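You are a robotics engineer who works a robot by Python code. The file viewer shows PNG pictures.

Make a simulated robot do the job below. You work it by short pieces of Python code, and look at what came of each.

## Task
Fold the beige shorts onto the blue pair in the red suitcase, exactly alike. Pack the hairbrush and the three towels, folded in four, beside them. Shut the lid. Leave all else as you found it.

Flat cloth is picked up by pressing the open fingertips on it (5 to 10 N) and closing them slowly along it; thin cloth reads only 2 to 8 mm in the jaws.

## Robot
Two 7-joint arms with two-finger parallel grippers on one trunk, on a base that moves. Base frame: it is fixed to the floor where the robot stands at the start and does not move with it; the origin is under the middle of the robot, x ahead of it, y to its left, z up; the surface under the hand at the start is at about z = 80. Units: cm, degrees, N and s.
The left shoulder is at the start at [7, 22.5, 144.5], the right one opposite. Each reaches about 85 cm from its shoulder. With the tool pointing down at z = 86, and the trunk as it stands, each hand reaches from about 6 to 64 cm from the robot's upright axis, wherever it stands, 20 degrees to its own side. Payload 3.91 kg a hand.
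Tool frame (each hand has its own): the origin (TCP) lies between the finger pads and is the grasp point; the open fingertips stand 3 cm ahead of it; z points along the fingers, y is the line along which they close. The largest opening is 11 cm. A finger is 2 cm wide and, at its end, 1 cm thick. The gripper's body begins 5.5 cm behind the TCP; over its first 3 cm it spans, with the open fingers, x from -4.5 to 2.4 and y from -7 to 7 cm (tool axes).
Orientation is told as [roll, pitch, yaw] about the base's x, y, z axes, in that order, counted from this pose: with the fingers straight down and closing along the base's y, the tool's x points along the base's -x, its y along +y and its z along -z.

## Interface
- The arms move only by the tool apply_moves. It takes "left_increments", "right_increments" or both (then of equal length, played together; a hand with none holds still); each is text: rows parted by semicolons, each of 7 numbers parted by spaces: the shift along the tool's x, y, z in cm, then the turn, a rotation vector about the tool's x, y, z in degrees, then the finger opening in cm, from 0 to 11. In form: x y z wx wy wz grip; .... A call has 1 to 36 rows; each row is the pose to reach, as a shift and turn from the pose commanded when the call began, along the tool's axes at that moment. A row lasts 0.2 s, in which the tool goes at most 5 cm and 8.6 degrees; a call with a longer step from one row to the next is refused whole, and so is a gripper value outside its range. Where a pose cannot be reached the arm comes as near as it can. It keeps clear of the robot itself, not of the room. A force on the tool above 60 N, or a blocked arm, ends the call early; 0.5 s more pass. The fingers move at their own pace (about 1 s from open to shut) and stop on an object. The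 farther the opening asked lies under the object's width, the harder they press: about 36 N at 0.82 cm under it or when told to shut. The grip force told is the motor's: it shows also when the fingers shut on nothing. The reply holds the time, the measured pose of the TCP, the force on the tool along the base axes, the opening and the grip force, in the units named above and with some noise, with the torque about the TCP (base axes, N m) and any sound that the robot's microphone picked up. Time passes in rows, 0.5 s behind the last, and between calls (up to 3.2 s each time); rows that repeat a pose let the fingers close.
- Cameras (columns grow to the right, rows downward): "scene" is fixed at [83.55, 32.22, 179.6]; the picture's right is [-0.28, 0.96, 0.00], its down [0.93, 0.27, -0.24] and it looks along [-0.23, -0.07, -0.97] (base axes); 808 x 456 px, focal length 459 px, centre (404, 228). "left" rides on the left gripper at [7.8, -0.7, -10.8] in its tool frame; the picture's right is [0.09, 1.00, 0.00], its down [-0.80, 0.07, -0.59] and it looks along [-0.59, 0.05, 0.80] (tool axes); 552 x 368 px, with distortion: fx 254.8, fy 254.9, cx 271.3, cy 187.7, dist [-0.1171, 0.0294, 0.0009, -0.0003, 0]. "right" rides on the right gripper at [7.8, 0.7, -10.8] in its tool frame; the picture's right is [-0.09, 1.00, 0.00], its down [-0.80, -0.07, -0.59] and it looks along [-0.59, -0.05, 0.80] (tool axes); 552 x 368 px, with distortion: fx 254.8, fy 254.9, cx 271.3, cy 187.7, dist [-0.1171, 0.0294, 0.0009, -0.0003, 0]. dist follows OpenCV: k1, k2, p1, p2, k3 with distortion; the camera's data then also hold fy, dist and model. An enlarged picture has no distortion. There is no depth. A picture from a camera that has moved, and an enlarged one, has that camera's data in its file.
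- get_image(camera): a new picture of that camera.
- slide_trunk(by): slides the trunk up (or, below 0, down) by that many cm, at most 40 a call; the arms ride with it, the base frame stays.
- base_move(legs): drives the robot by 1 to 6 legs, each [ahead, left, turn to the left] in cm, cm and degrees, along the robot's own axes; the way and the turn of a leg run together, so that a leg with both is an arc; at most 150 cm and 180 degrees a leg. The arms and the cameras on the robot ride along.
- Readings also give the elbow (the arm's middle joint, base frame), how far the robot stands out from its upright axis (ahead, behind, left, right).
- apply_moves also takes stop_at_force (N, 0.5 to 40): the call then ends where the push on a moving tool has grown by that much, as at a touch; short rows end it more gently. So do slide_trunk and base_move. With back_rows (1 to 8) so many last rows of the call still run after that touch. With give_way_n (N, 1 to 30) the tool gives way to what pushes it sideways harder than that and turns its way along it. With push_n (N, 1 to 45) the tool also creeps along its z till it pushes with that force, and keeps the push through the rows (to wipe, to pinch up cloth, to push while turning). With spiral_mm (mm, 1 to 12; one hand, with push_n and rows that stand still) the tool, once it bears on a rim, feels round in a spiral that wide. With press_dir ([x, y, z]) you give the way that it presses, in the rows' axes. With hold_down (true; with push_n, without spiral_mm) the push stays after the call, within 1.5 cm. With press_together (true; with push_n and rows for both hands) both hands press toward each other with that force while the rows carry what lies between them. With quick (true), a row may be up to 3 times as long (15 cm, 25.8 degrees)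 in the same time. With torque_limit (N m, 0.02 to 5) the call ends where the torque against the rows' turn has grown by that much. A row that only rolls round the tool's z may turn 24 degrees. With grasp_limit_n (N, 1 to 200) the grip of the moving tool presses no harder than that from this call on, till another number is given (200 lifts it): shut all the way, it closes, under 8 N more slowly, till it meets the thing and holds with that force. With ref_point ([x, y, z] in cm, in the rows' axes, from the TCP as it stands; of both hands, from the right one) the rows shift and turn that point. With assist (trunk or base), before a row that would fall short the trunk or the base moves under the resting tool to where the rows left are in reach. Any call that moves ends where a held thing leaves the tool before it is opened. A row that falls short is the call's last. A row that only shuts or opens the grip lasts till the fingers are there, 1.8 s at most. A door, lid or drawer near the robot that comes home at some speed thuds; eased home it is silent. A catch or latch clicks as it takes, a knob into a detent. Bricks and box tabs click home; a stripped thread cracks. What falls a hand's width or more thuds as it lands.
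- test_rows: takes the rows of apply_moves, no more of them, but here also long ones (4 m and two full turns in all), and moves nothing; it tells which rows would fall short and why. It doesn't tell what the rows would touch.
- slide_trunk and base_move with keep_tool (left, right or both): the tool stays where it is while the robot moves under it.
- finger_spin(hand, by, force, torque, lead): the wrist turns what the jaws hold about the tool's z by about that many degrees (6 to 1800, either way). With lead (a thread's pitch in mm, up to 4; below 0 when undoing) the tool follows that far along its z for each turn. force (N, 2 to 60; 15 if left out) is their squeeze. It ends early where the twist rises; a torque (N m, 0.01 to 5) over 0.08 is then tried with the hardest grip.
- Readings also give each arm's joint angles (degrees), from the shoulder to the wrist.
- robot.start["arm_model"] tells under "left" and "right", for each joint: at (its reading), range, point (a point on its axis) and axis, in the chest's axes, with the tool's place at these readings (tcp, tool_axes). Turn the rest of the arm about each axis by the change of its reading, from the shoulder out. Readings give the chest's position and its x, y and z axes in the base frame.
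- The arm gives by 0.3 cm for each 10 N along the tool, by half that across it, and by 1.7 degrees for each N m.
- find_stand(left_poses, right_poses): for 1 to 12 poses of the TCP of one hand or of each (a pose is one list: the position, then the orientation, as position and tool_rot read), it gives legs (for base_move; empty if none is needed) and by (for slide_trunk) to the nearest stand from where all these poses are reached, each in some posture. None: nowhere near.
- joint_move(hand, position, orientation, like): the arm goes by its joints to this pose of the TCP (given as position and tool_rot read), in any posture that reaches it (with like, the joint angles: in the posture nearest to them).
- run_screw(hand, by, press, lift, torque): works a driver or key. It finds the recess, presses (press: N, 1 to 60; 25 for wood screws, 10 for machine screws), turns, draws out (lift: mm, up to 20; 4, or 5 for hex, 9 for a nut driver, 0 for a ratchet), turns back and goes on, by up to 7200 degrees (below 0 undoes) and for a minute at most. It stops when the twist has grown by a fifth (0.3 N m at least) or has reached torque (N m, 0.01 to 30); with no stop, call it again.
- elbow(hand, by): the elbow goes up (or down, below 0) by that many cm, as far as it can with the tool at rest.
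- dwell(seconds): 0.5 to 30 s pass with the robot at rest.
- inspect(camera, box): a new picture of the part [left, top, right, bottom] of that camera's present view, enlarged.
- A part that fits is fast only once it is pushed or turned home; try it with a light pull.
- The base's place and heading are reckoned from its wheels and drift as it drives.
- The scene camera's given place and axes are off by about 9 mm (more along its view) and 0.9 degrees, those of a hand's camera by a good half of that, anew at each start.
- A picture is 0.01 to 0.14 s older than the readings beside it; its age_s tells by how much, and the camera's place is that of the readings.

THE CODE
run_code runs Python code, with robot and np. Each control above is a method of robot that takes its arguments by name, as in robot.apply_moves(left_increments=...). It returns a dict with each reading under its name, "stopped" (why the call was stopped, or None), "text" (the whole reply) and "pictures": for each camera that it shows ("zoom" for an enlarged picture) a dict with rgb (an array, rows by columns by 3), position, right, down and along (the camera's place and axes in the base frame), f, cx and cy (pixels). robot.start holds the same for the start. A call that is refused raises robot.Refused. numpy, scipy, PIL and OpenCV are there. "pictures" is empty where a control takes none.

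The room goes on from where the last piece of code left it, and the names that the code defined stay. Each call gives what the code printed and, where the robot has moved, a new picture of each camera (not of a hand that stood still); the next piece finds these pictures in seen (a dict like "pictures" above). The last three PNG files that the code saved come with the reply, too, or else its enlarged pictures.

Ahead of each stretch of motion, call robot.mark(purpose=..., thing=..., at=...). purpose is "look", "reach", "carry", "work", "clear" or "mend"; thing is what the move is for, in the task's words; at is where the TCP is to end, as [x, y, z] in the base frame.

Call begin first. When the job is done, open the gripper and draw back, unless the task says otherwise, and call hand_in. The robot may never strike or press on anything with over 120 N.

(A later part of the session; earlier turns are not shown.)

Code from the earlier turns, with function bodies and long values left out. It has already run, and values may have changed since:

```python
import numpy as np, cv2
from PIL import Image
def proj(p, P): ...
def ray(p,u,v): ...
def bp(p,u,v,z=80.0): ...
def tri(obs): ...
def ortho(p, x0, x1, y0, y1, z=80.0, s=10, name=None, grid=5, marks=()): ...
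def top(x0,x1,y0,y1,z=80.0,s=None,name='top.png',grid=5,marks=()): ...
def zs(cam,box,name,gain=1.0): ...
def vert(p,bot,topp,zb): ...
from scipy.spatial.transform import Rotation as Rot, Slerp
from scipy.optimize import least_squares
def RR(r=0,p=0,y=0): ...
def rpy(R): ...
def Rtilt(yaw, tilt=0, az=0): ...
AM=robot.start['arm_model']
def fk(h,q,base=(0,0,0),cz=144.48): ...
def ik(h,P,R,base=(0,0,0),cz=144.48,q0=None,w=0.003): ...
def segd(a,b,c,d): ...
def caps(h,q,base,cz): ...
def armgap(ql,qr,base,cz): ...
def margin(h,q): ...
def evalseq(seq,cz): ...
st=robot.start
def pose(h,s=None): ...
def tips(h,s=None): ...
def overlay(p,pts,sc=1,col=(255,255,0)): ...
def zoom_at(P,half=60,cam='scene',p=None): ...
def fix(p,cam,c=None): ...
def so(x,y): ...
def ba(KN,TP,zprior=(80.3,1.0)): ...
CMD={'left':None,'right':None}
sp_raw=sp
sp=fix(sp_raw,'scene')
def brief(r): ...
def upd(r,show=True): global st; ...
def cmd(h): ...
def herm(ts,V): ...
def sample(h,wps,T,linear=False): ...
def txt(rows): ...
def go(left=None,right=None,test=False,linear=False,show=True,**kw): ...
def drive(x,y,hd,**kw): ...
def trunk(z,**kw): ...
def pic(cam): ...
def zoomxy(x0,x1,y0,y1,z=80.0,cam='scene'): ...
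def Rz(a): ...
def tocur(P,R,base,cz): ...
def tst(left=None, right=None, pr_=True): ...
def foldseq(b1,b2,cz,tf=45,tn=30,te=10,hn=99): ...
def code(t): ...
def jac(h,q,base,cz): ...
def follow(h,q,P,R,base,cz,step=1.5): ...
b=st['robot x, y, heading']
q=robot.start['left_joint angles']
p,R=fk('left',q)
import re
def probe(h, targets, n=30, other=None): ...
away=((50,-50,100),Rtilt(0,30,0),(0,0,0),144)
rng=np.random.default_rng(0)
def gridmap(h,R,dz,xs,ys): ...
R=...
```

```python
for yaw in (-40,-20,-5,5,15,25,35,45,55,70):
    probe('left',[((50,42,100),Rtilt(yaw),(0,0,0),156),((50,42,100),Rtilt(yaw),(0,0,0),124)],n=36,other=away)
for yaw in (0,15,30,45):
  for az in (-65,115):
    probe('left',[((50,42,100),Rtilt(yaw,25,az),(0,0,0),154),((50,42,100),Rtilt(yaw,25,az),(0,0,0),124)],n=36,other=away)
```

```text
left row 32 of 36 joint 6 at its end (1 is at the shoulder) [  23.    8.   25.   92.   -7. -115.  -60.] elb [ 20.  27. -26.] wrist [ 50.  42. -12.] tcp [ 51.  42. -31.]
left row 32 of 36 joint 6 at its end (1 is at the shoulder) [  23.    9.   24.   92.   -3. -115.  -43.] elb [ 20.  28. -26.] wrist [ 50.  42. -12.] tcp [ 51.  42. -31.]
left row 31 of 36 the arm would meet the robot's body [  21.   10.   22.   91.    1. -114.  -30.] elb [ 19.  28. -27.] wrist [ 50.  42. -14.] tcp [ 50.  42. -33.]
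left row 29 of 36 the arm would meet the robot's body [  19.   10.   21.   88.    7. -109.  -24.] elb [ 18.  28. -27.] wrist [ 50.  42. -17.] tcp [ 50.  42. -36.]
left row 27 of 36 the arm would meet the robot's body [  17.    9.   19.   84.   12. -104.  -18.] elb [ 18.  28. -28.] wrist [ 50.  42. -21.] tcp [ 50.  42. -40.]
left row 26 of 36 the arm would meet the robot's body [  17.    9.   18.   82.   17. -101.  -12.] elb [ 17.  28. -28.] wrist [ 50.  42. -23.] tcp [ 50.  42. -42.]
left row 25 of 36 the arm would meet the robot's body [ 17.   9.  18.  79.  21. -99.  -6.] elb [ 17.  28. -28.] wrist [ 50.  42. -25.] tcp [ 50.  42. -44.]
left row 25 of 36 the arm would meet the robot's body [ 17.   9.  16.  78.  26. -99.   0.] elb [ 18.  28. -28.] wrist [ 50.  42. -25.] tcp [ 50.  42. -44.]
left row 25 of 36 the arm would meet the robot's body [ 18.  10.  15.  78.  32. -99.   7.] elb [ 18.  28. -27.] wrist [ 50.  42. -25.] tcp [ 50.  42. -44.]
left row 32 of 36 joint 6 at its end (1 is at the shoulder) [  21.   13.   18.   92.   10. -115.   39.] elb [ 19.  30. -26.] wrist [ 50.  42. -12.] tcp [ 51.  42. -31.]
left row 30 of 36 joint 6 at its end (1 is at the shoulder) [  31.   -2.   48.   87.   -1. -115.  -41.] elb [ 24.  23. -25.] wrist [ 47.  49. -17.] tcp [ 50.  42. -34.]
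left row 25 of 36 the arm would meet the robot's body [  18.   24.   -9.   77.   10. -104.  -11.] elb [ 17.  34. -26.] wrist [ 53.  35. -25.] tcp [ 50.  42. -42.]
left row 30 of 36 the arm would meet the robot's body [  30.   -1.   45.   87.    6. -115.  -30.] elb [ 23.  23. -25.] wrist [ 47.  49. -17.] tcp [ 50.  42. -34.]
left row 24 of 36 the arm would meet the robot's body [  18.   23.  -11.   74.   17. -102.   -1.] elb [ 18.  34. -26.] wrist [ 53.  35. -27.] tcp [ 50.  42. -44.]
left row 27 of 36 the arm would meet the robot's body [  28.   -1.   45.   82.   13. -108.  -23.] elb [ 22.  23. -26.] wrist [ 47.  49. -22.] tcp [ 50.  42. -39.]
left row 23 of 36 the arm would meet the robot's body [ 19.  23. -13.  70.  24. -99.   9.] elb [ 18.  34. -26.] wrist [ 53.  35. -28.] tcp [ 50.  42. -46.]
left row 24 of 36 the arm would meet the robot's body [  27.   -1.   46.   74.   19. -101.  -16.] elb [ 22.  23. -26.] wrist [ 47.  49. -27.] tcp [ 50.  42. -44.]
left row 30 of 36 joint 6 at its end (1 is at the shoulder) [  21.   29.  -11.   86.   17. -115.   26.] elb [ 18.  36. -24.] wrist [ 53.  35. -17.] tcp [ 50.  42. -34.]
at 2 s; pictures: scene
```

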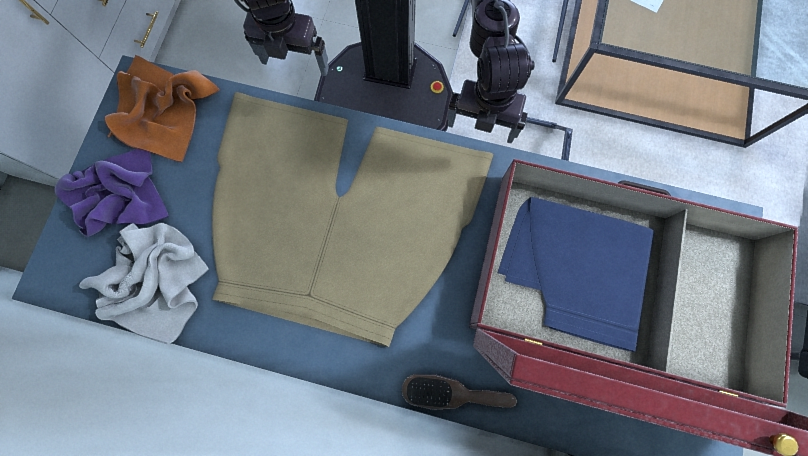

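```python
def fkJ(h,q,base,cz):
    m=AM[h]; R=np.eye(3); t=np.zeros(3); pts=[]; axs=[]
    for i in range(7):
        a=np.array(m['axis'][i]); a=a/np.linalg.norm(a); p=np.array(m['point'][i])
        pts.append(R@p+t); axs.append(R@a)
        th=np.radians(q[i]-m['at'][i]); K=np.array([[0,-a[2],a[1]],[a[2],0,-a[0]],[-a[1],a[0],0]])
        Ri=np.eye(3)+np.sin(th)*K+(1-np.cos(th))*K@K
        t=R@(p-Ri@p)+t; R=R@Ri
    pts.append(R@np.array(m['tcp'])+t); Rt=R@np.array(m['tool_axes']).T
    c,s=np.cos(np.radians(base[2])),np.sin(np.radians(base[2])); B=np.array([[c,-s,0],[s,c,0],[0,0,1]])
    o=np.array([base[0],base[1],0])+B@np.array([0.55,0.12,cz+0.0])
    pts=np.array(pts)@B.T+o; axs=np.array(axs)@B.T
    J=np.vstack([np.cross(axs,pts[-1]-pts[:7]).T,20*axs.T])*np.pi/180
    return J,pts,B@Rt
jac=fkJ
def marg(h,q):
    lo,hi=np.array(AM[h]['range']).T; m=list(np.minimum(q-lo,hi-q)); nm=['j%d'%i for i in range(1,8)]
    m[3]=min(q[3]-10,hi[3]-q[3])
    m.append(q[5]+96+max(0,abs(q[6])-10)*0.85); nm.append('cam')
    m.append(q[1]+4+max(0,q[0]-25)*0.3); nm.append('torso')
    i=int(np.argmin(m)); return m[i],nm[i]
def dense(seq,step=3):
    out=[seq[0]]
    for a,b in zip(seq[:-1],seq[1:]):
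        v=Rot.from_matrix(a[1].T@b[1]).as_rotvec()
        n=int(max(np.linalg.norm(np.subtract(a[0],b[0])),np.linalg.norm(np.subtract(a[2],b[2])),abs(a[3]-b[3]),20*np.linalg.norm(v))/step)+1
        for k in range(1,n+1):
            s=k/n; L=lambda i: np.array(a[i],float)*(1-s)+np.array(b[i],float)*s
            out.append((L(0),a[1]@Rot.from_rotvec(v*s).as_matrix(),L(2),float(L(3))))
    return out
def sim(h,q,seq,verbose=False):
    worst=(99,'',0); Q=[]
    D=dense(seq)
    for i,(P,R,b,cz) in enumerate(D):
        q,e=follow(h,q,np.array(P,float),R,b,cz,3); Q.append(q); m,n=marg(h,q)
        if e>0.2: m,n=-10-e,'reach'
        if m<worst[0]: worst=(round(float(m),1),n,'%d/%d'%(i,len(D)))
        if verbose and any(np.allclose(P,s[0]) and np.allclose(b,s[2]) for s in seq): print('    ',np.round(P,1),q.round(0),round(m),n,'elb',fk(h,q,b,cz)[0][3].round(0))
        if e>1: break
    return worst,Q
def postures(h,P,R,base,cz,q0=None,dq=8):
    P=np.array(P,float); lo,hi=np.array(AM[h]['range']).T; sg=1 if h=='left' else -1
    seeds=([q0] if q0 is not None else [])+[[10,25,-25*sg,90,-20*sg,-70,a] for a in (0,-100,100)]
    out=[]
    for s in seeds:
        q,e=ik(h,P,R,base,cz,s); q,e=follow(h,q,P,R,base,cz)
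        if e>0.1: continue
        if any(np.abs(q-o).max()<12 for o in out): continue
        out.append(q)
        for d in (1,-1):
            qq=q.copy(); prev=None
            for k in range(25):
                n=np.linalg.svd(fkJ(h,qq,base,cz)[0])[2][-1]
                n=n*(d*np.sign(n[1]) if prev is None else np.sign(n@prev)); prev=n
                qq,e=follow(h,qq+n*dq,P,R,base,cz)
                if e>0.1 or (np.minimum(qq-lo,hi-qq)<1).any(): break
                out.append(qq)
    return out
def best(h,seq,top_=3,q0=None):
    res=[(sim(h,q,seq)[0],q) for q in postures(h,*seq[0],q0=q0) if marg(h,q)[0]>0]
    res.sort(key=lambda r:-r[0][0])
    for w,q in res[:top_]: print('  ',h,w,q.round(0))
    return res[0][1] if res else None
def ride(P,R,b1,b2):
    M=Rz(b2[2]-b1[2]); return M@(np.array(P,float)-[b1[0],b1[1],0])+[b2[0],b2[1],0], M@R
T=Rtilt(0,32,0)
for b1,b2,cz in (((14,3,36),(13,-23,26),128),((14,3,36),(13,-23,26),131),((14,3,40),(13,-24,30),131)):
    Pn=np.array([40.5,23.5,98]); Pn2,Rn2=ride(Pn,T,b1,b2)
    Ls=[((38.6,38.2,89),T,b1,cz),((38.6,38.2,83),T,b1,cz),(Pn,T,b1,cz)]; 
    Lr=[(Pn2,Rn2,b2,cz),((41,-18,84.5),Rtilt(0,15,0),b2,cz),((41,-24,84.5),Rtilt(0,15,0),b2,cz)]
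    # express the second half in stand 1 so that the ride is a no-op
    Ls+= [ride(p,r,b2,b1)+(b1,cz) for p,r,_,_ in Lr[1:]]
    Rs_=[((83,27.8,89),T,b1,cz),((83,27.8,83),T,b1,cz),((83,11,96),T,b1,cz),((83,11,96),T,b2,cz),((84,-5.5,84.5),T,b2,cz),((84,-11,84.5),T,b2,cz)]
    print(b1,b2,cz,Pn2.round(1)); ql=best('left',Ls); qr=best('right',Rs_)
    if ql is not None and qr is not None:
        QL=sim('left',ql,Ls,True)[1]; QR=sim('right',qr,Rs_,True)[1]; print('gap',armgap(QL[0],QR[0],b1,cz),armgap(QL[-1],QR[-1],b2,cz))
```

```text
(14, 3, 36) (13, -23, 26) 128 [42.7 -7.4 98. ]
   left (6.8, 'torso', '11/20') [-14.  11.   3. 121. -70. -60.  41.]
   left (6.5, 'j4', '11/20') [-14.   5.   6. 121. -72. -63.  37.]
   left (3.9, 'torso', '11/20') [-13.  16.  -0. 121. -68. -58.  45.]
   right (-11.1, 'reach', '20/31') [ 67.  16. -73.  43. -55. -47. 134.]
   right (-11.3, 'reach', '20/31') [ 51.  15. -45.  51. -35. -67. 100.]
   right (-11.7, 'reach', '20/31') [ 40.   3. -27.  54.  26. -70.  33.]
     [38.6 38.2 89. ] [-14.  11.   3. 121. -70. -60.  41.] 14 j5 elb [-1. 27. 99.]
     [38.6 38.2 83. ] [-19.  15.  -3. 114. -46. -54.  22.] 19 torso elb [ -4.  27. 100.]
     [40.5 23.5 98. ] [-18.   3. -24. 137. -48. -87.  35.] 7 torso elb [-0. 21. 99.]
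     [40.7 12.8 84.5] [  4.  11. -59. 109. -38. -89.  73.] 15 torso elb [ 7. 30. 98.]
     [41.7  6.9 84.5] [  9.   4. -69. 103. -35. -91.  78.] 8 torso elb [11. 29. 98.]
     [83.  27.8 89. ] [ 67.  16. -73.  43. -55. -47. 134.] 29 j5 elb [ 59.  -0. 117.]
     [83.  27.8 83. ] [ 63.  11. -77.  32. -44. -42. 127.] 22 j4 elb [ 57.   2. 115.]
     [83. 11. 96.] [ 63.  50. -67.  84. -73. -46. 148.] 11 j5 elb [ 61. -18. 119.]
gap 28.017565120769625 12.371922094262526
(14, 3, 36) (13, -23, 26) 131 [42.7 -7.4 98. ]
   left (10.0, 'j4', '11/20') [-12.  31. -12. 119. -51. -50.  46.]
   left (9.8, 'torso', '19/20') [-10.  36. -16. 119. -49. -48.  50.]
   left (9.6, 'j4', '11/20') [-14.  26.  -9. 118. -53. -52.  42.]
   right (-11.5, 'reach', '20/31') [ 41.  -7. -13.  43.  41. -57.  12.]
   right (-12.4, 'reach', '20/31') [ 40.   2. -27.  49.  21. -66.  39.]
   right (-37.0, 'reach', '20/31') [ 72.  11. -96.  36. -54. -31. 147.]
     [38.6 38.2 89. ] [-12.  31. -12. 119. -51. -50.  46.] 25 j4 elb [ -5.  35. 105.]
     [38.6 38.2 83. ] [-14.  31. -18. 110. -35. -44.  32.] 34 j4 elb [ -6.  35. 105.]
     [40.5 23.5 98. ] [-14.  15. -29. 134. -44. -80.  43.] 10 j4 elb [ -2.  28. 102.]
     [40.7 12.8 84.5] [  7.  14. -65. 106. -28. -84.  69.] 18 torso elb [  7.  32. 102.]
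     [41.7  6.9 84.5] [ 12.   6. -74.  99. -24. -86.  73.] 10 torso elb [ 11.  30. 102.]
     [83.  27.8 89. ] [ 41.  -7. -13.  43.  41. -57.  12.] 2 torso elb [ 47.   5. 110.]
     [83.  27.8 83. ] [ 45.  -8. -10.  27.  33. -45.  21.] 2 torso elb [ 48.   6. 111.]
     [83. 11. 96.] [ 21.  10.  -9.  86.  50. -78.  -7.] 14 torso elb [ 46.  -8. 104.]
gap 23.497500401282274 6.971456227421651
(14, 3, 40) (13, -24, 30) 131 [42.7 -8.4 98. ]
   left (10.1, 'torso', '19/20') [-14.   7.  -2. 115. -57. -61.  25.]
   left (10.0, 'torso', '19/20') [-13.  12.  -5. 115. -57. -58.  30.]
   left (9.9, 'torso', '19/20') [-12.  17.  -8. 115. -56. -56.  34.]
   right (-22.8, 'reach', '21/31') [ 36.   7. -24.  55.  22. -68.  38.]
   right (-22.8, 'reach', '21/31') [ 36.   9. -26.  56.  17. -69.  43.]
   right (-22.8, 'reach', '21/31') [ 36.  10. -28.  57.  12. -70.  49.]
     [38.6 38.2 89. ] [-14.   7.  -2. 115. -57. -61.  25.] 11 torso elb [ -2.  24. 102.]
     [38.6 38.2 83. ] [-16.  13.  -8. 107. -39. -52.  13.] 17 torso elb [ -4.  26. 102.]
     [40.5 23.5 98. ] [-13.  14. -36. 132. -24. -81.  24.] 12 j4 elb [ -3.  26. 102.]
     [40.5 13.8 84.5] [  6.  13. -68. 106. -10. -84.  49.] 17 torso elb [  5.  31. 102.]
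     [41.6  7.9 84.5] [ 10.   6. -77.  99.  -6. -85.  55.] 10 torso elb [  9.  29. 102.]
     [83.  27.8 89. ] [ 36.   7. -24.  55.  22. -68.  38.] 14 torso elb [ 50.   0. 108.]
     [83.  27.8 83. ] [ 37.   4. -23.  42.  20. -58.  41.] 11 torso elb [ 50.   2. 108.]
     [83. 11. 96.] [ 13.  19.  -4.  94.  17. -82.  27.] 23 torso elb [ 46. -12. 104.]
     [83. 11. 96.] [ 81. -23. -33.   2.  -0. -47.  63.] -23 reach elb [ 47. -15. 128.]
gap 25.869277602515645 16.457410538774656
at 2 s; pictures: none, as the robot has not moved
```

```python
for hd,cz in ((28,126),(30,128),(33,129),(36,131)):
    b1=(14,3,hd); b2=(14,-20,hd)
    Ls=[((38.6,38.2,89),T,b1,cz),((38.6,38.2,83),T,b1,cz),((40,25,98),T,b1,cz),((40,2,98),T,b2,cz),((41,-16,84.5),Rtilt(0,15,0),b2,cz),((41,-22,84.5),Rtilt(0,15,0),b2,cz)]
    Rs_=[((83,27.8,89),T,b1,cz),((83,27.8,83),T,b1,cz),((83,21.5,92),T,b1,cz),((83,-1.5,92),T,b2,cz),((84,-5.5,84.5),T,b2,cz),((84,-11,84.5),T,b2,cz)]
    print(b1,b2,cz); ql=best('left',Ls,2); qr=best('right',Rs_,2)
    if ql is not None and qr is not None:
        QL=sim('left',ql,Ls,hd==33)[1]; QR=sim('right',qr,Rs_,hd==33)[1]; print('gap',armgap(QL[0],QR[0],b1,cz),armgap(QL[-1],QR[-1],b2,cz))
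```

```text
(14, 3, 28) (14, -20, 28) 126
   left (-10.6, 'reach', '23/30') [-19.  36.   2. 130. -64. -48.  64.]
   left (-10.6, 'reach', '23/30') [-19.  41.  -1. 130. -60. -46.  66.]
   right (11.8, 'torso', '3/21') [ 59.   3. -50.  39. -34. -64.  98.]
   right (11.8, 'torso', '3/21') [ 61.   3. -54.  37. -38. -62. 103.]
gap 28.017811656449247 11.244330766700209
(14, 3, 30) (14, -20, 30) 128
   left (1.8, 'j4', '18/30') [-20.   7.  12. 125. -71. -59.  39.]
   left (1.5, 'j4', '10/30') [-19.   2.  15. 125. -73. -61.  35.]
   right (13.1, 'torso', '3/21') [ 57.   6. -51.  40. -32. -63.  97.]
   right (12.9, 'torso', '3/21') [ 55.   5. -48.  42. -28. -65.  92.]
gap 28.017801919167177 12.355685356477924
(14, 3, 33) (14, -20, 33) 129
   left (4.7, 'j4', '18/30') [-18.  10.   6. 122. -65. -59.  36.]
   left (4.6, 'torso', '29/30') [-18.  15.   3. 122. -64. -57.  40.]
   right (18.3, 'torso', '3/21') [ 57.  11. -54.  42. -38. -61. 107.]
   right (18.0, 'torso', '3/21') [ 55.  10. -51.  44. -35. -63. 101.]
     [38.6 38.2 89. ] [-18.  10.   6. 122. -65. -59.  36.] 14 torso elb [ -1.  26. 100.]
     [38.6 38.2 83. ] [-23.  13.   0. 114. -43. -52.  19.] 17 torso elb [ -4.  26. 101.]
     [40. 25. 98.] [-23.   5. -19. 139. -44. -83.  31.] 5 j4 elb [ -2.  22. 101.]
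     [40.  2. 98.] [-23.   5. -19. 139. -44. -83.  31.] 5 j4 elb [ -2.  -1. 101.]
     [ 41.  -16.   84.5] [  7.   8. -68. 105. -33. -87.  69.] 12 torso elb [10.  7. 99.]
     [ 41.  -22.   84.5] [ 11.   1. -77.  98. -29. -89.  74.] 5 torso elb [ 14.   5. 100.]
     [83.  27.8 89. ] [ 57.  11. -54.  42. -38. -61. 107.] 24 torso elb [ 56.  -1. 114.]
     [83.  27.8 83. ] [ 57.   5. -60.  28. -28. -51. 101.] 18 torso elb [ 54.   1. 113.]
     [83.  21.5 92. ] [ 51.  22. -46.  61. -52. -66. 114.] 32 j5 elb [ 57.  -8. 112.]
     [83.  -1.5 92. ] [ 51.  22. -46.  61. -52. -66. 114.] 32 j5 elb [ 57. -31. 112.]
     [84.  -5.5 84.5] [ 48.  27. -56.  58. -39. -56. 110.] 38 torso elb [ 56. -34. 111.]
     [ 84.  -11.   84.5] [ 43.  36. -54.  67. -42. -54. 112.] 42 j5 elb [ 56. -39. 111.]
gap 28.017755733714793 13.724121120795562
(14, 3, 36) (14, -20, 36) 131
   left (5.3, 'torso', '29/30') [-18.   6.   4. 118. -57. -60.  23.]
   left (5.2, 'torso', '29/30') [-17.  11.   1. 118. -57. -58.  28.]
   right (20.7, 'torso', '3/21') [ 52.  14. -50.  46. -32. -62. 101.]
   right (20.2, 'torso', '3/21') [ 50.  14. -47.  47. -28. -64.  96.]
gap 28.017855425117112 14.213055133165486
at 2 s; pictures: none, as the robot has not moved
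```

```python
b1=(14,3,35); CZ=131
def jm(h,P,R,like=None):
    kw={} if like is None else dict(like=[round(float(v),1) for v in like])
    r=robot.joint_move(hand=h,position=[round(float(v),2) for v in P],orientation=[round(float(v),2) for v in rpy(R)],**kw)
    CMD[h]=(np.array(P,float),R); return upd(r)
Pr,Rr=tocur((83,27.8,89.5),T,b1,CZ); Pl,Rl=tocur((38.6,38.2,89.5),T,b1,CZ); print(Pr,Pl)
robot.mark(purpose='reach',thing='beige shorts',at=[83,27.8,89.5])
jm('right',Pr,Rr,[50,14,-47,47,-28,-64,96])
robot.mark(purpose='reach',thing='beige shorts',at=[38.6,38.2,89.5])
jm('left',Pl,Rl,[-14,22,-8,118,-52,-54,38])
```

```text
[ 73.90985601 -13.70436123 102.98      ] [ 40.76746225  17.61818234 102.98      ]
t=5.3 stopped=None base=[1.8, -0.43, 4.8] chest z=144.3
  L p=[40.3, 35.44, 98.32] rot=[-0.1, 0.2, 0.2] F=[1.3, -0.7, -1.2] grip=11.02 (0 N) q=[-5, -1, 14, 104, 5, -98, -24] elb=[6.3, 22.9, 114.3]
  R p=[73.91, -13.7, 102.89] rot=[-0.1, -32.1, -30.2] F=[-0.7, 1.4, -5.1] grip=11.02 (0 N) q=[49, 13, -45, 50, -27, -66, 93] elb=[34.4, -25.7, 125.9]
t=8.1 stopped=None base=[1.8, -0.43, 4.8] chest z=144.3
  L p=[40.79, 17.61, 102.98] rot=[0.2, -32.1, -30.2] F=[1.3, -2.7, -2.0] grip=11.02 (0 N) q=[-16, 24, -5, 121, -55, -53, 41] elb=[0.3, 34.11, 117.3]
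  R p=[73.91, -13.7, 102.9] rot=[-0.1, -32.1, -30.2] F=[-1.4, 1.4, -5.2] grip=11.02 (0 N) q=[49, 13, -45, 50, -27, -66, 93] elb=[34.4, -25.6, 125.9]
at 8 s; pictures: scene, right, left
```

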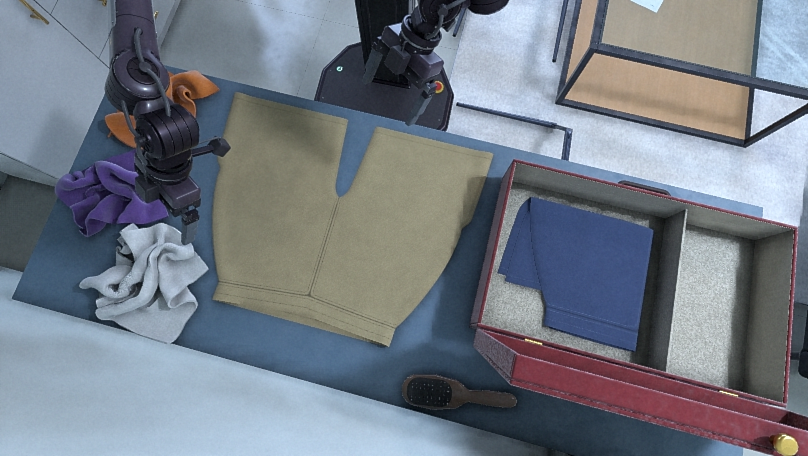

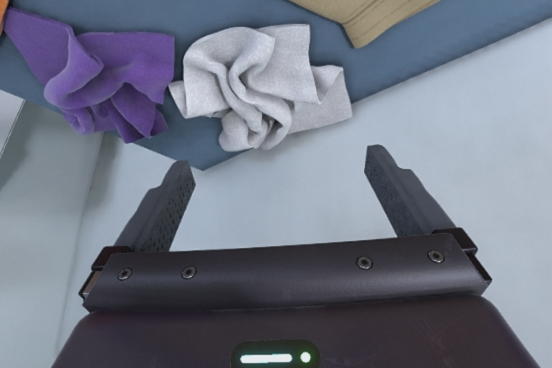

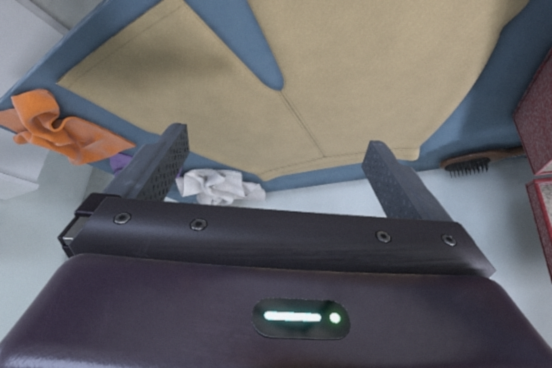

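```python
def zf(cam,box,name=None,gain=1.0):
    z=fix(robot.inspect(camera=cam,box=[int(v) for v in box])['pictures']['zoom'],cam)
    if name:
        im=z['rgb']
        if gain!=1: im=(255*(im/255.)**(1/gain)).astype(np.uint8)
        Image.fromarray(im).save(name)
    return z
V={}
V['r1']=pic('right'); V['l1']=pic('left')
V['grey1']=zf('right',[155,10,365,160],'a.png'); V['purple1']=zf('right',[0,5,200,150],'b.png'); V['brush1']=zf('left',[420,110,552,200],'c.png',1.4)
b2=(14,-20,35); cz=CZ
Ls=[((38.6,38.2,83),T,b1,cz),((40,25,98),T,b1,cz),((41,-8,92),Rtilt(0,22,0),b2,cz),((41,-16,84.5),Rtilt(0,15,0),b2,cz),((41,-22,84.5),Rtilt(0,15,0),b2,cz)]
Rs_=[((83,27.8,83),T,b1,cz),((83,21.5,92),T,b1,cz),((84,-3.5,89),T,b2,cz),((84,-5.5,84.5),T,b2,cz),((84,-11,84.5),T,b2,cz)]
tst(Ls,Rs_)
```

```text
every row is in reach
at 8 s; pictures: scene, a.png, b.png, c.png
```

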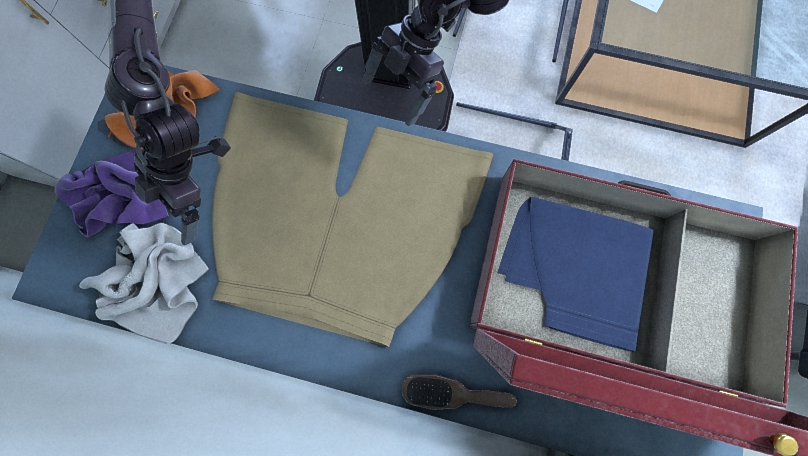

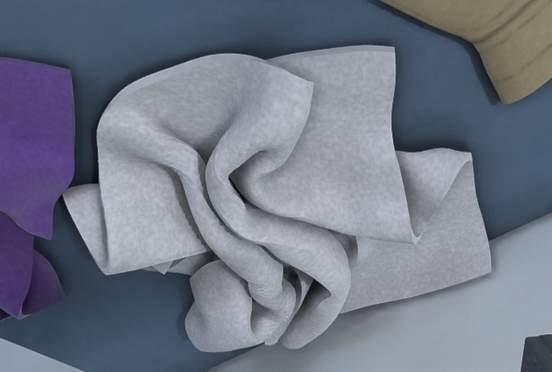

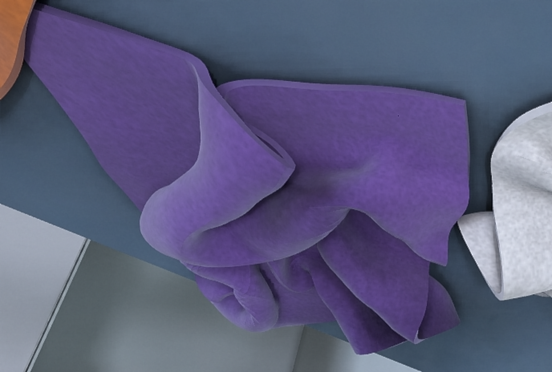

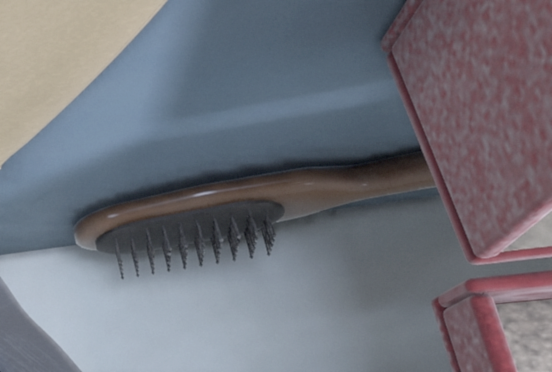

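```python
robot.mark(purpose='reach',thing='beige shorts',at=[83,27.8,89.5])
drive(*b1)
if st['stopped'] is None and abs(st['robot x, y, heading'][2]-35)<3: trunk(CZ)
```

```text
drive took 2.5 s for 12.8 cm
t=10.6 stopped=None base=[14.18, 2.99, 35.4] chest z=144.5
  L p=[38.61, 38.31, 103.13] rot=[-0.1, -31.9, 0.6] F=[2.2, -2.3, -1.3] grip=11.02 (0 N) q=[-14, 24, -3, 117, -59, -50, 42] elb=[-3.7, 32.7, 117.1]
  R p=[83.01, 28.21, 103.28] rot=[-0.2, -32.3, 0.5] F=[1.3, 1.7, -3.6] grip=11.02 (0 N) q=[52, 9, -47, 42, -24, -64, 91] elb=[54.9, 0.7, 127.1]
t=12.8 stopped=None base=[14.46, 3.54, 35.6] chest z=131.0
  L p=[38.53, 38.21, 89.91] rot=[-0.1, -32.0, 0.6] F=[-0.1, -2.5, -1.0] grip=11.02 (0 N) q=[-14, 23, -3, 118, -59, -51, 42] elb=[-3.7, 32.5, 103.6]
  R p=[82.97, 28.04, 89.99] rot=[0.0, -32.2, 0.3] F=[1.2, 0.4, -5.5] grip=11.02 (0 N) q=[52, 10, -47, 43, -24, -65, 91] elb=[55.0, 0.3, 113.5]
at 13 s; pictures: scene, right, left
```

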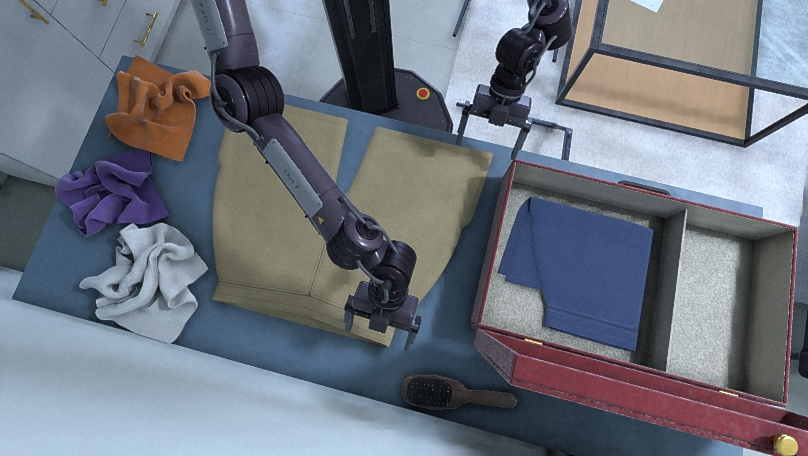

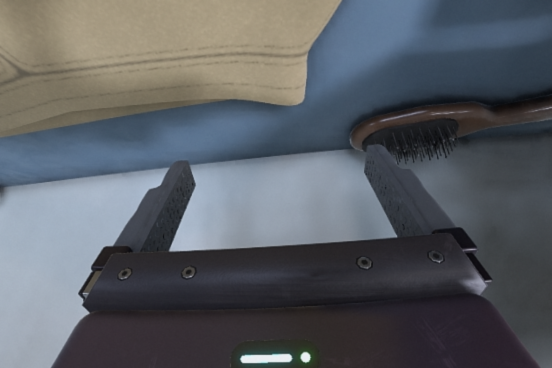

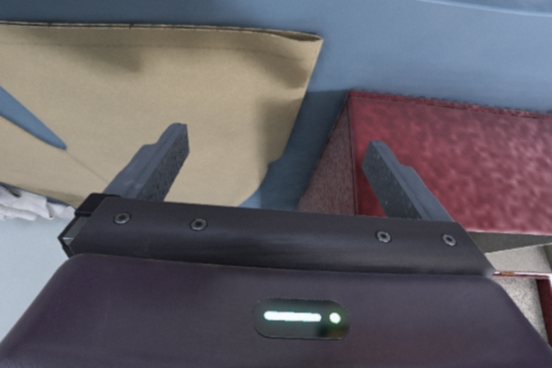

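```python
def zoom_at(P,half=60,cam='scene',p=None):
    p=p or (sp if cam=='scene' else pic(cam)); u,v=proj(p,np.array(P,float)); H,W=p['rgb'].shape[:2]; hh=half*H/W
    return zf(cam,[max(0,u-half),max(0,v-hh),min(W,u+half),min(H,v+hh)])
def checktips(name='a.png'):
    zl=zoom_at(tips('left').mean(0)); zr=zoom_at(tips('right').mean(0))
    Image.fromarray(np.vstack([overlay(zl,tips('left')),overlay(zr,tips('right'))])).save(name); return zl,zr
zl,zr=checktips()
V['r2']=pic('right'); V['l2']=pic('left'); V['brush2']=zf('right',[340,60,552,200])
a=ortho(V['l2'],33,50,28,50,80.5,30,'b.png',2); b=ortho(V['r2'],77,100,18,58,80.5,25,'c.png',2)
print('waist corner',tri([(V['r2'],304,103),(sp,*so(85.6,29.4))]))
print('hem corner',tri([(V['l2'],323,39),(sp,*so(37.0,40.1))]))
print('brush tip',tri([(V['r2'],349,140),(sp,401.5,388)]))
print('wall foot',[bp(V['r2'],u,v,80).round(1) for u,v in((20,184),(130,169),(260,157),(340,150))])
```

```text
waist corner (array([85.48297138, 29.89085047, 81.97835344]), [np.float64(0.44457276378185495), np.float64(0.44457276378186233)])
hem corner (array([37.24898547, 40.24379065, 80.61669642]), [np.float64(0.1946766439616167), np.float64(0.1946766439616371)])
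brush tip (array([92.91796043, 34.95282083, 80.99304639]), [np.float64(0.42945665703099956), np.float64(0.42945665703100666)])
wall foot [array([98.3, -9.3, 80. ]), array([97. ,  9.2, 80. ]), array([96.8, 25.8, 80. ]), array([96.5, 35.2, 80. ])]
at 13 s; pictures: a.png, b.png, c.png
```

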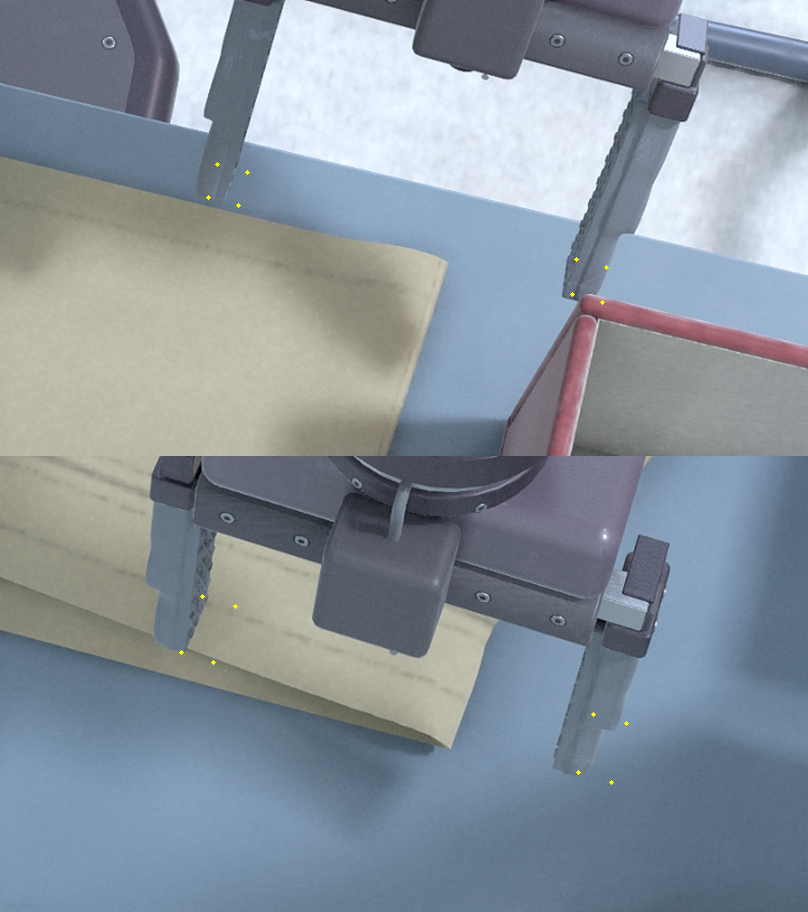

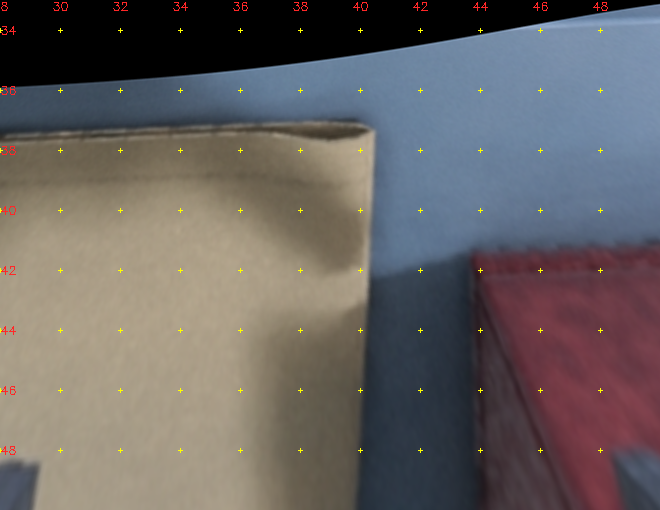

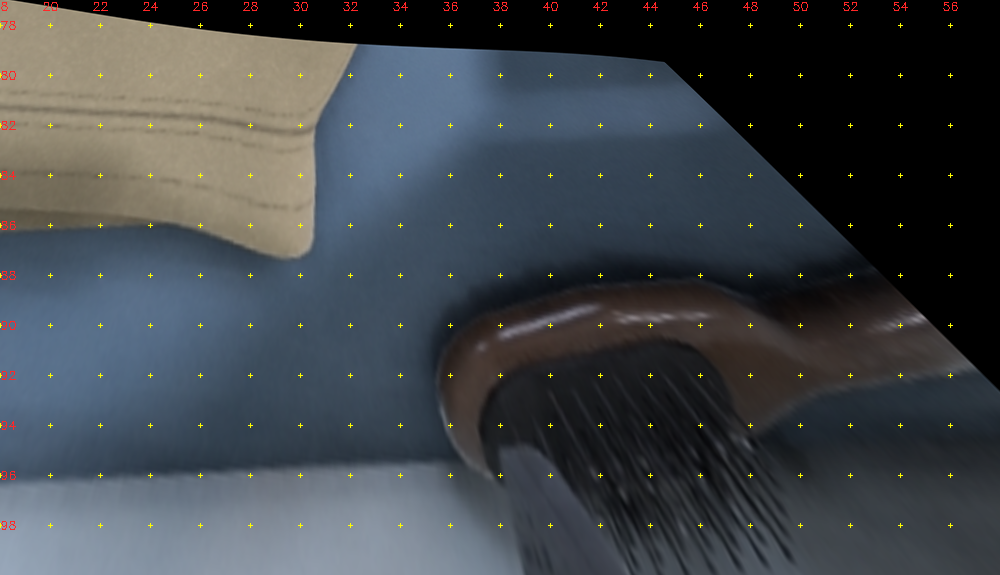

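```python
ODO=np.zeros(3)   # true -> reckoned: shift x,y and turn about (50,20)
def odo(p):
    M=Rz(ODO[2]); c=np.array([50,20,0.]); q=dict(p)
    q['position']=M@(p['position']-c)+c+[ODO[0],ODO[1],0]
    for k in ('right','down','along'): q[k]=M@p[k]
    return q
_fix=fix
def fix(p,cam,c=None):
    q=_fix(p,cam,c); return odo(q) if cam=='scene' else q
def setodo(pairs,prior=None):
    # pairs: (place as the present scene model shows it, reckoned place)
    global ODO,sp
    c=np.array([50,20.]); old=ODO.copy()
    A=np.array([Rz(-old[2])[:2,:2]@(np.array(a[:2])-c-old[:2]) for a,b in pairs]); B=np.array([b[:2] for a,b in pairs])
    f=lambda x: np.r_[(A@Rz(x[2])[:2,:2].T+c+x[:2]-B).ravel()/0.15,(x[2]-old[2])/0.8]
    ODO=least_squares(f,old).x; sp=fix(sp_raw,'scene'); print('ODO',ODO.round(2))
setodo([((40.1,37.9),(40,38.2)),((84.05,27.2),(84,28))])
robot.mark(purpose='reach',thing='beige shorts',at=[38.3,38.55,83.3])
go(left=[(1.4,(38.3,38.55,84.4),T,4.6)],right=[(1.4,(82.9,28.4,84.6),T,4.6)])
def down_dir(h): return [round(float(v),3) for v in cmd(h)[1].T@[0,0,-1.]]
go(left=[(1.6,None,None,4.6)],right=[(1.6,None,None,4.6)],push_n=7,press_dir=down_dir('left'))
print(st['text'])
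```

```text
ODO [0.05 0.43 0.57]
t=15.3 stopped=None base=[14.46, 3.53, 35.6] chest z=131.0
  L p=[38.42, 38.78, 84.11] rot=[-0.4, -32.0, 0.1] F=[1.0, -1.4, 0.2] grip=4.61 (0 N) q=[-16, 25, -8, 109, -44, -44, 30] elb=[-4.7, 32.6, 104.0]
  R p=[82.91, 28.46, 84.5] rot=[0.2, -32.1, 0.2] F=[1.3, -0.3, -3.4] grip=4.64 (0 N) q=[54, 3, -51, 26, -16, -54, 87] elb=[53.4, 3.6, 114.0]
  >> left joints allow a turn about the tool's z of: [240.0, -80.0] | right joints allow a turn about the tool's z of: [170.0, -350.0]
t=17.0 stopped=None base=[14.46, 3.53, 35.6] chest z=131.0
  L p=[38.34, 38.82, 83.26] rot=[-0.5, -32.3, 0.3] F=[2.0, -1.7, 7.3] grip=4.61 (0 N) q=[-16, 25, -9, 107, -42, -43, 28] elb=[-4.6, 32.6, 104.0]
  R p=[82.84, 28.47, 83.31] rot=[0.0, -32.8, 0.5] F=[1.7, 0.8, 7.3] grip=4.64 (0 N) q=[55, -1, -52, 17, -12, -50, 84] elb=[52.5, 5.6, 114.8]
  >> left joints allow a turn about the tool's z of: [240.0, -80.0] | right joints allow a turn about the tool's z of: [160.0, -290.0]
time: 17.0
left_position: [38.34, 38.82, 83.26]
left_tool_rot: [-0.5, -32.3, 0.3]
left_ft_force: [2.0, -1.7, 7.3]
left_mean force: [1.48, -1.48, 4.4]
left_torque: [-0.1, 0.12, 0.18]
left_grip_width: 4.61
left_grip_force: 0.0
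left_joint angles: [-15.8, 24.8, -8.7, 107.2, -42.1, -43.4, 28.1]
left_elbow: [-4.6, 32.6, 104.0]
right_position: [82.84, 28.47, 83.31]
right_tool_rot: [0.0, -32.8, 0.5]
right_ft_force: [1.7, 0.8, 7.3]
right_mean force: [1.92, 0.55, 2.14]
right_torque: [-0.52, -0.18, -0.04]
right_grip_width: 4.64
right_grip_force: 0.4
right_joint angles: [55.3, -1.1, -51.7, 17.1, -12.4, -49.6, 84.3]
right_elbow: [52.5, 5.6, 114.8]
left joints allow a turn about the tool's z of: [240.0, -80.0]
right joints allow a turn about the tool's z of: [160.0, -290.0]
trunk travel left (down, up): [-80.3, 13.7]
robot x, y, heading: [14.46, 3.53, 35.6]
stands out: [74.0, 27.0, 40.0, 31.0]
chest position: [14.05, 0.89, 131.04]
chest axes: [[0.8146, 0.5799, 0.0132], [-0.5801, 0.8145, 0.0141], [-0.0026, -0.0192, 0.9998]]
at 17 s; pictures: scene, right, left
```

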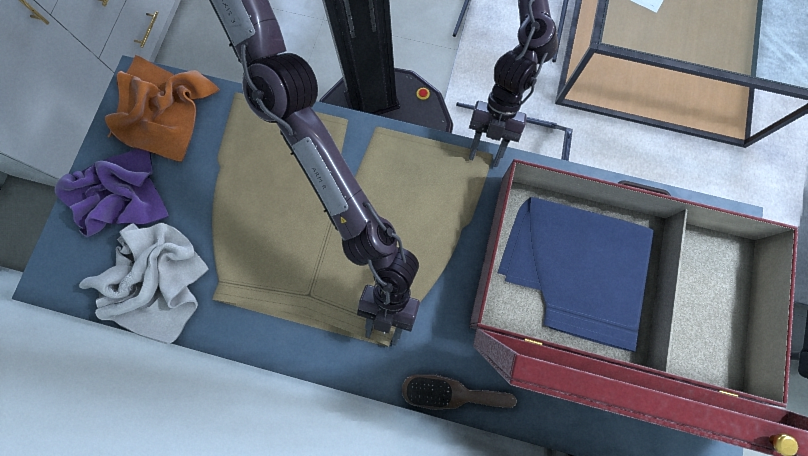

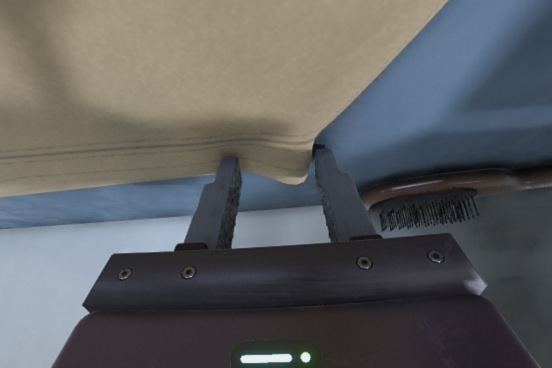

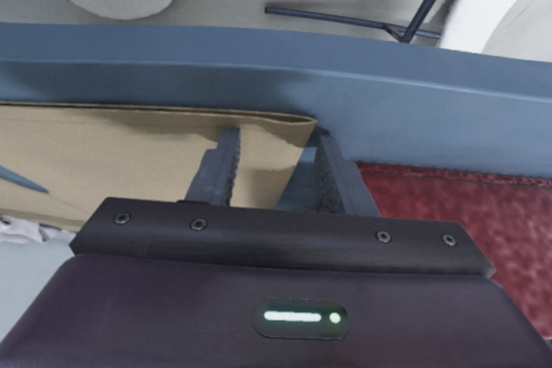

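```python
robot.mark(purpose='work',thing='beige shorts',at=[38.3,38.8,83.3])
w=[(2.0,None,None,0.0),(2.4,None,None,0.0)]
go(left=w,right=w,push_n=7,press_dir=down_dir('left'))
zf('left',[190,80,380,210],'a.png',1.3); zf('right',[180,100,370,230],'b.png',1.3);
```

```text
t=26.1 stopped=None base=[14.46, 3.53, 35.6] chest z=131.0
  L p=[38.4, 38.81, 83.28] rot=[-0.4, -32.3, 0.3] F=[-0.2, -1.4, 7.8] grip=0.61 (4 N) q=[-16, 25, -9, 107, -42, -44, 28] elb=[-4.5, 32.7, 104.0]
  R p=[82.85, 28.47, 83.33] rot=[0.6, -32.6, 0.0] F=[-1.3, -1.0, 6.9] grip=0.65 (6 N) q=[55, -1, -51, 18, -12, -50, 84] elb=[52.6, 5.4, 114.7]
  >> left joints allow a turn about the tool's z of: [240.0, -80.0] | right joints allow a turn about the tool's z of: [160.0, -300.0]
at 26 s; pictures: scene, right, left, a.png, b.png
```

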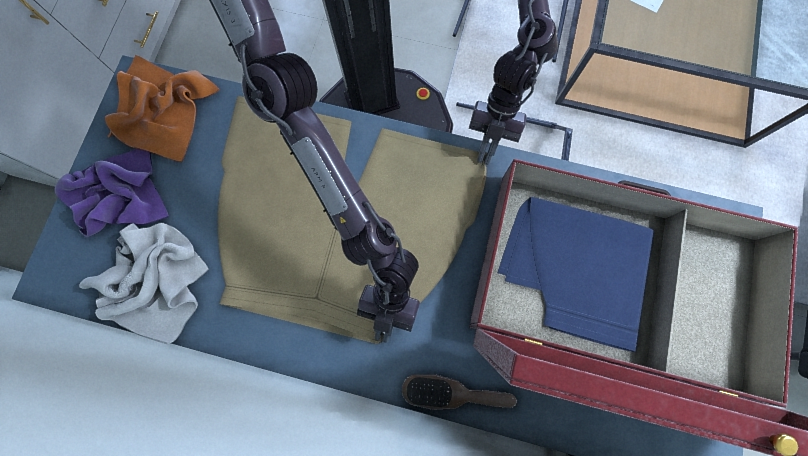

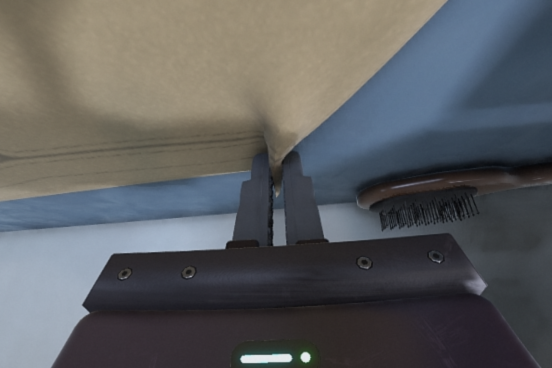

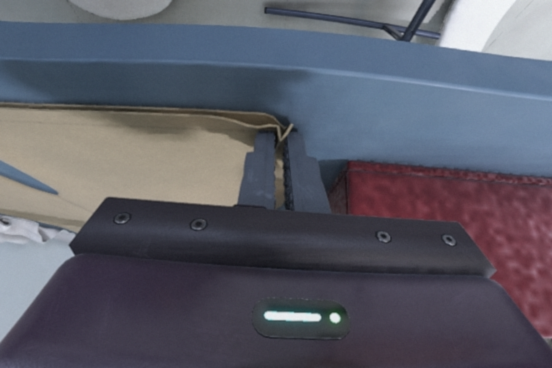

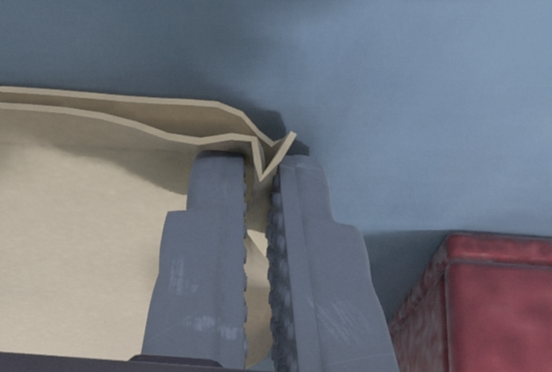

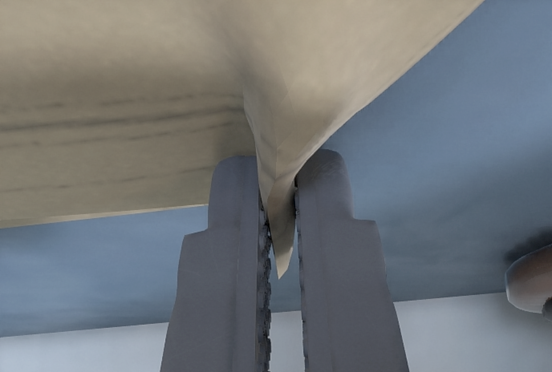

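```python
ps=top(33,92,-26,46,80.4,name='a.png',grid=5)
```

```text
at 26 s; pictures: a.png
```

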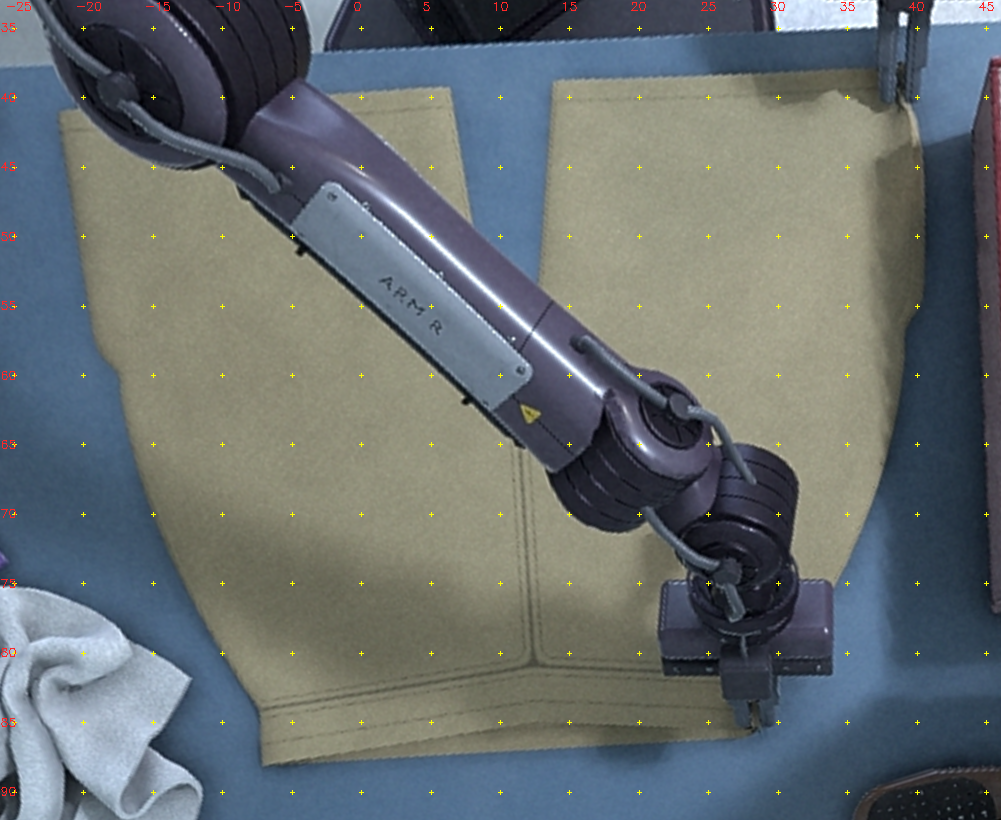

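```python
robot.mark(purpose='work',thing='beige shorts',at=[40.2,25,98.5])
L=[(0.8,(38.6,37.8,87),T,0),(1.6,(39.3,32.5,94.5),T,0),(2.6,(40.2,25,98.5),Rtilt(2,32,2),0)]
Rr=[(0.8,(83,27.6,86.3),T,0),(1.6,(83.2,25.3,90.8),T,0),(2.6,(83.4,22.5,93.5),Rtilt(2,32,2),0)]
go(L,Rr,test=True); go(L,Rr)
```

```text
left 13 rows, max step 2.7 cm 0.6 deg
right 13 rows, max step 1.4 cm 0.6 deg
every row is in reach
t=29.2 stopped=None base=[14.46, 3.53, 35.6] chest z=131.0
  L p=[40.22, 24.99, 98.01] rot=[0.5, -32.1, 1.6] F=[1.7, 0.7, -2.3] grip=0.22 (36 N) q=[-16, 7, -16, 134, -66, -78, 52] elb=[-0.0, 24.5, 101.6]
  R p=[83.49, 22.57, 93.08] rot=[-0.9, -31.5, 2.4] F=[-0.5, 1.3, -3.1] grip=0.58 (4 N) q=[45, 19, -37, 61, -34, -72, 92] elb=[55.5, -5.3, 111.5]
  >> left joints allow a turn about the tool's z of: [240.0, -150.0] | right joints allow a turn about the tool's z of: [190.0, -350.0]
at 29 s; pictures: scene, right, left
```

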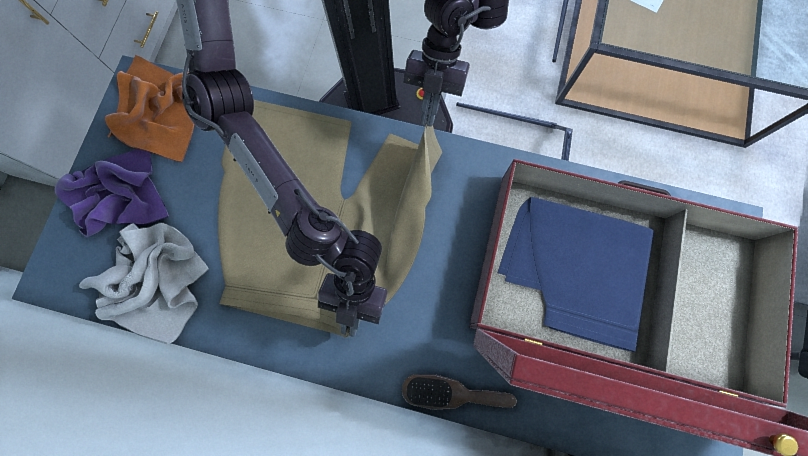

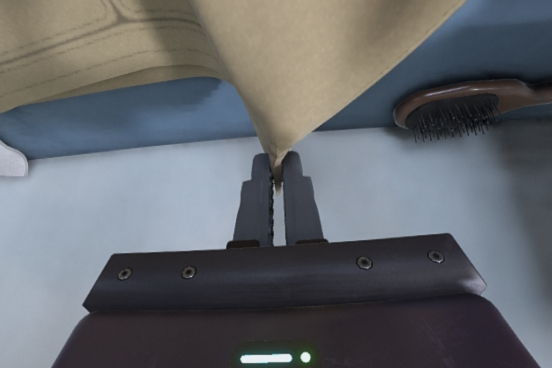

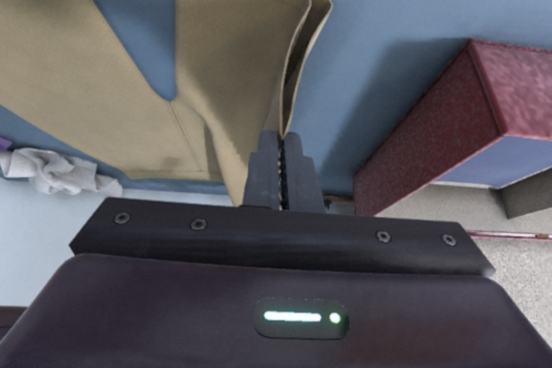

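```python
robot.mark(purpose='work',thing='beige shorts',at=[40.2,4.5,98])
b=st['robot x, y, heading']; drive(b[0],b[1]-20.3,b[2])
ps=top(33,92,-26,46,80.4,name='a.png',grid=5)
```

```text
drive took 2.4 s for 20.3 cm
t=31.6 stopped=None base=[14.49, -17.4, 35.8] chest z=130.8
  L p=[40.36, 4.54, 97.86] rot=[0.1, -31.8, 2.0] F=[1.2, -1.3, -0.7] grip=0.22 (36 N) q=[-14, 11, -23, 135, -63, -81, 58] elb=[-0.0, 5.8, 101.6]
  R p=[83.75, 2.39, 92.74] rot=[-0.9, -31.3, 2.6] F=[-0.4, 2.2, -3.4] grip=0.58 (4 N) q=[42, 21, -34, 65, -37, -72, 92] elb=[55.3, -27.6, 110.8]
at 32 s; pictures: scene, right, left, a.png
```

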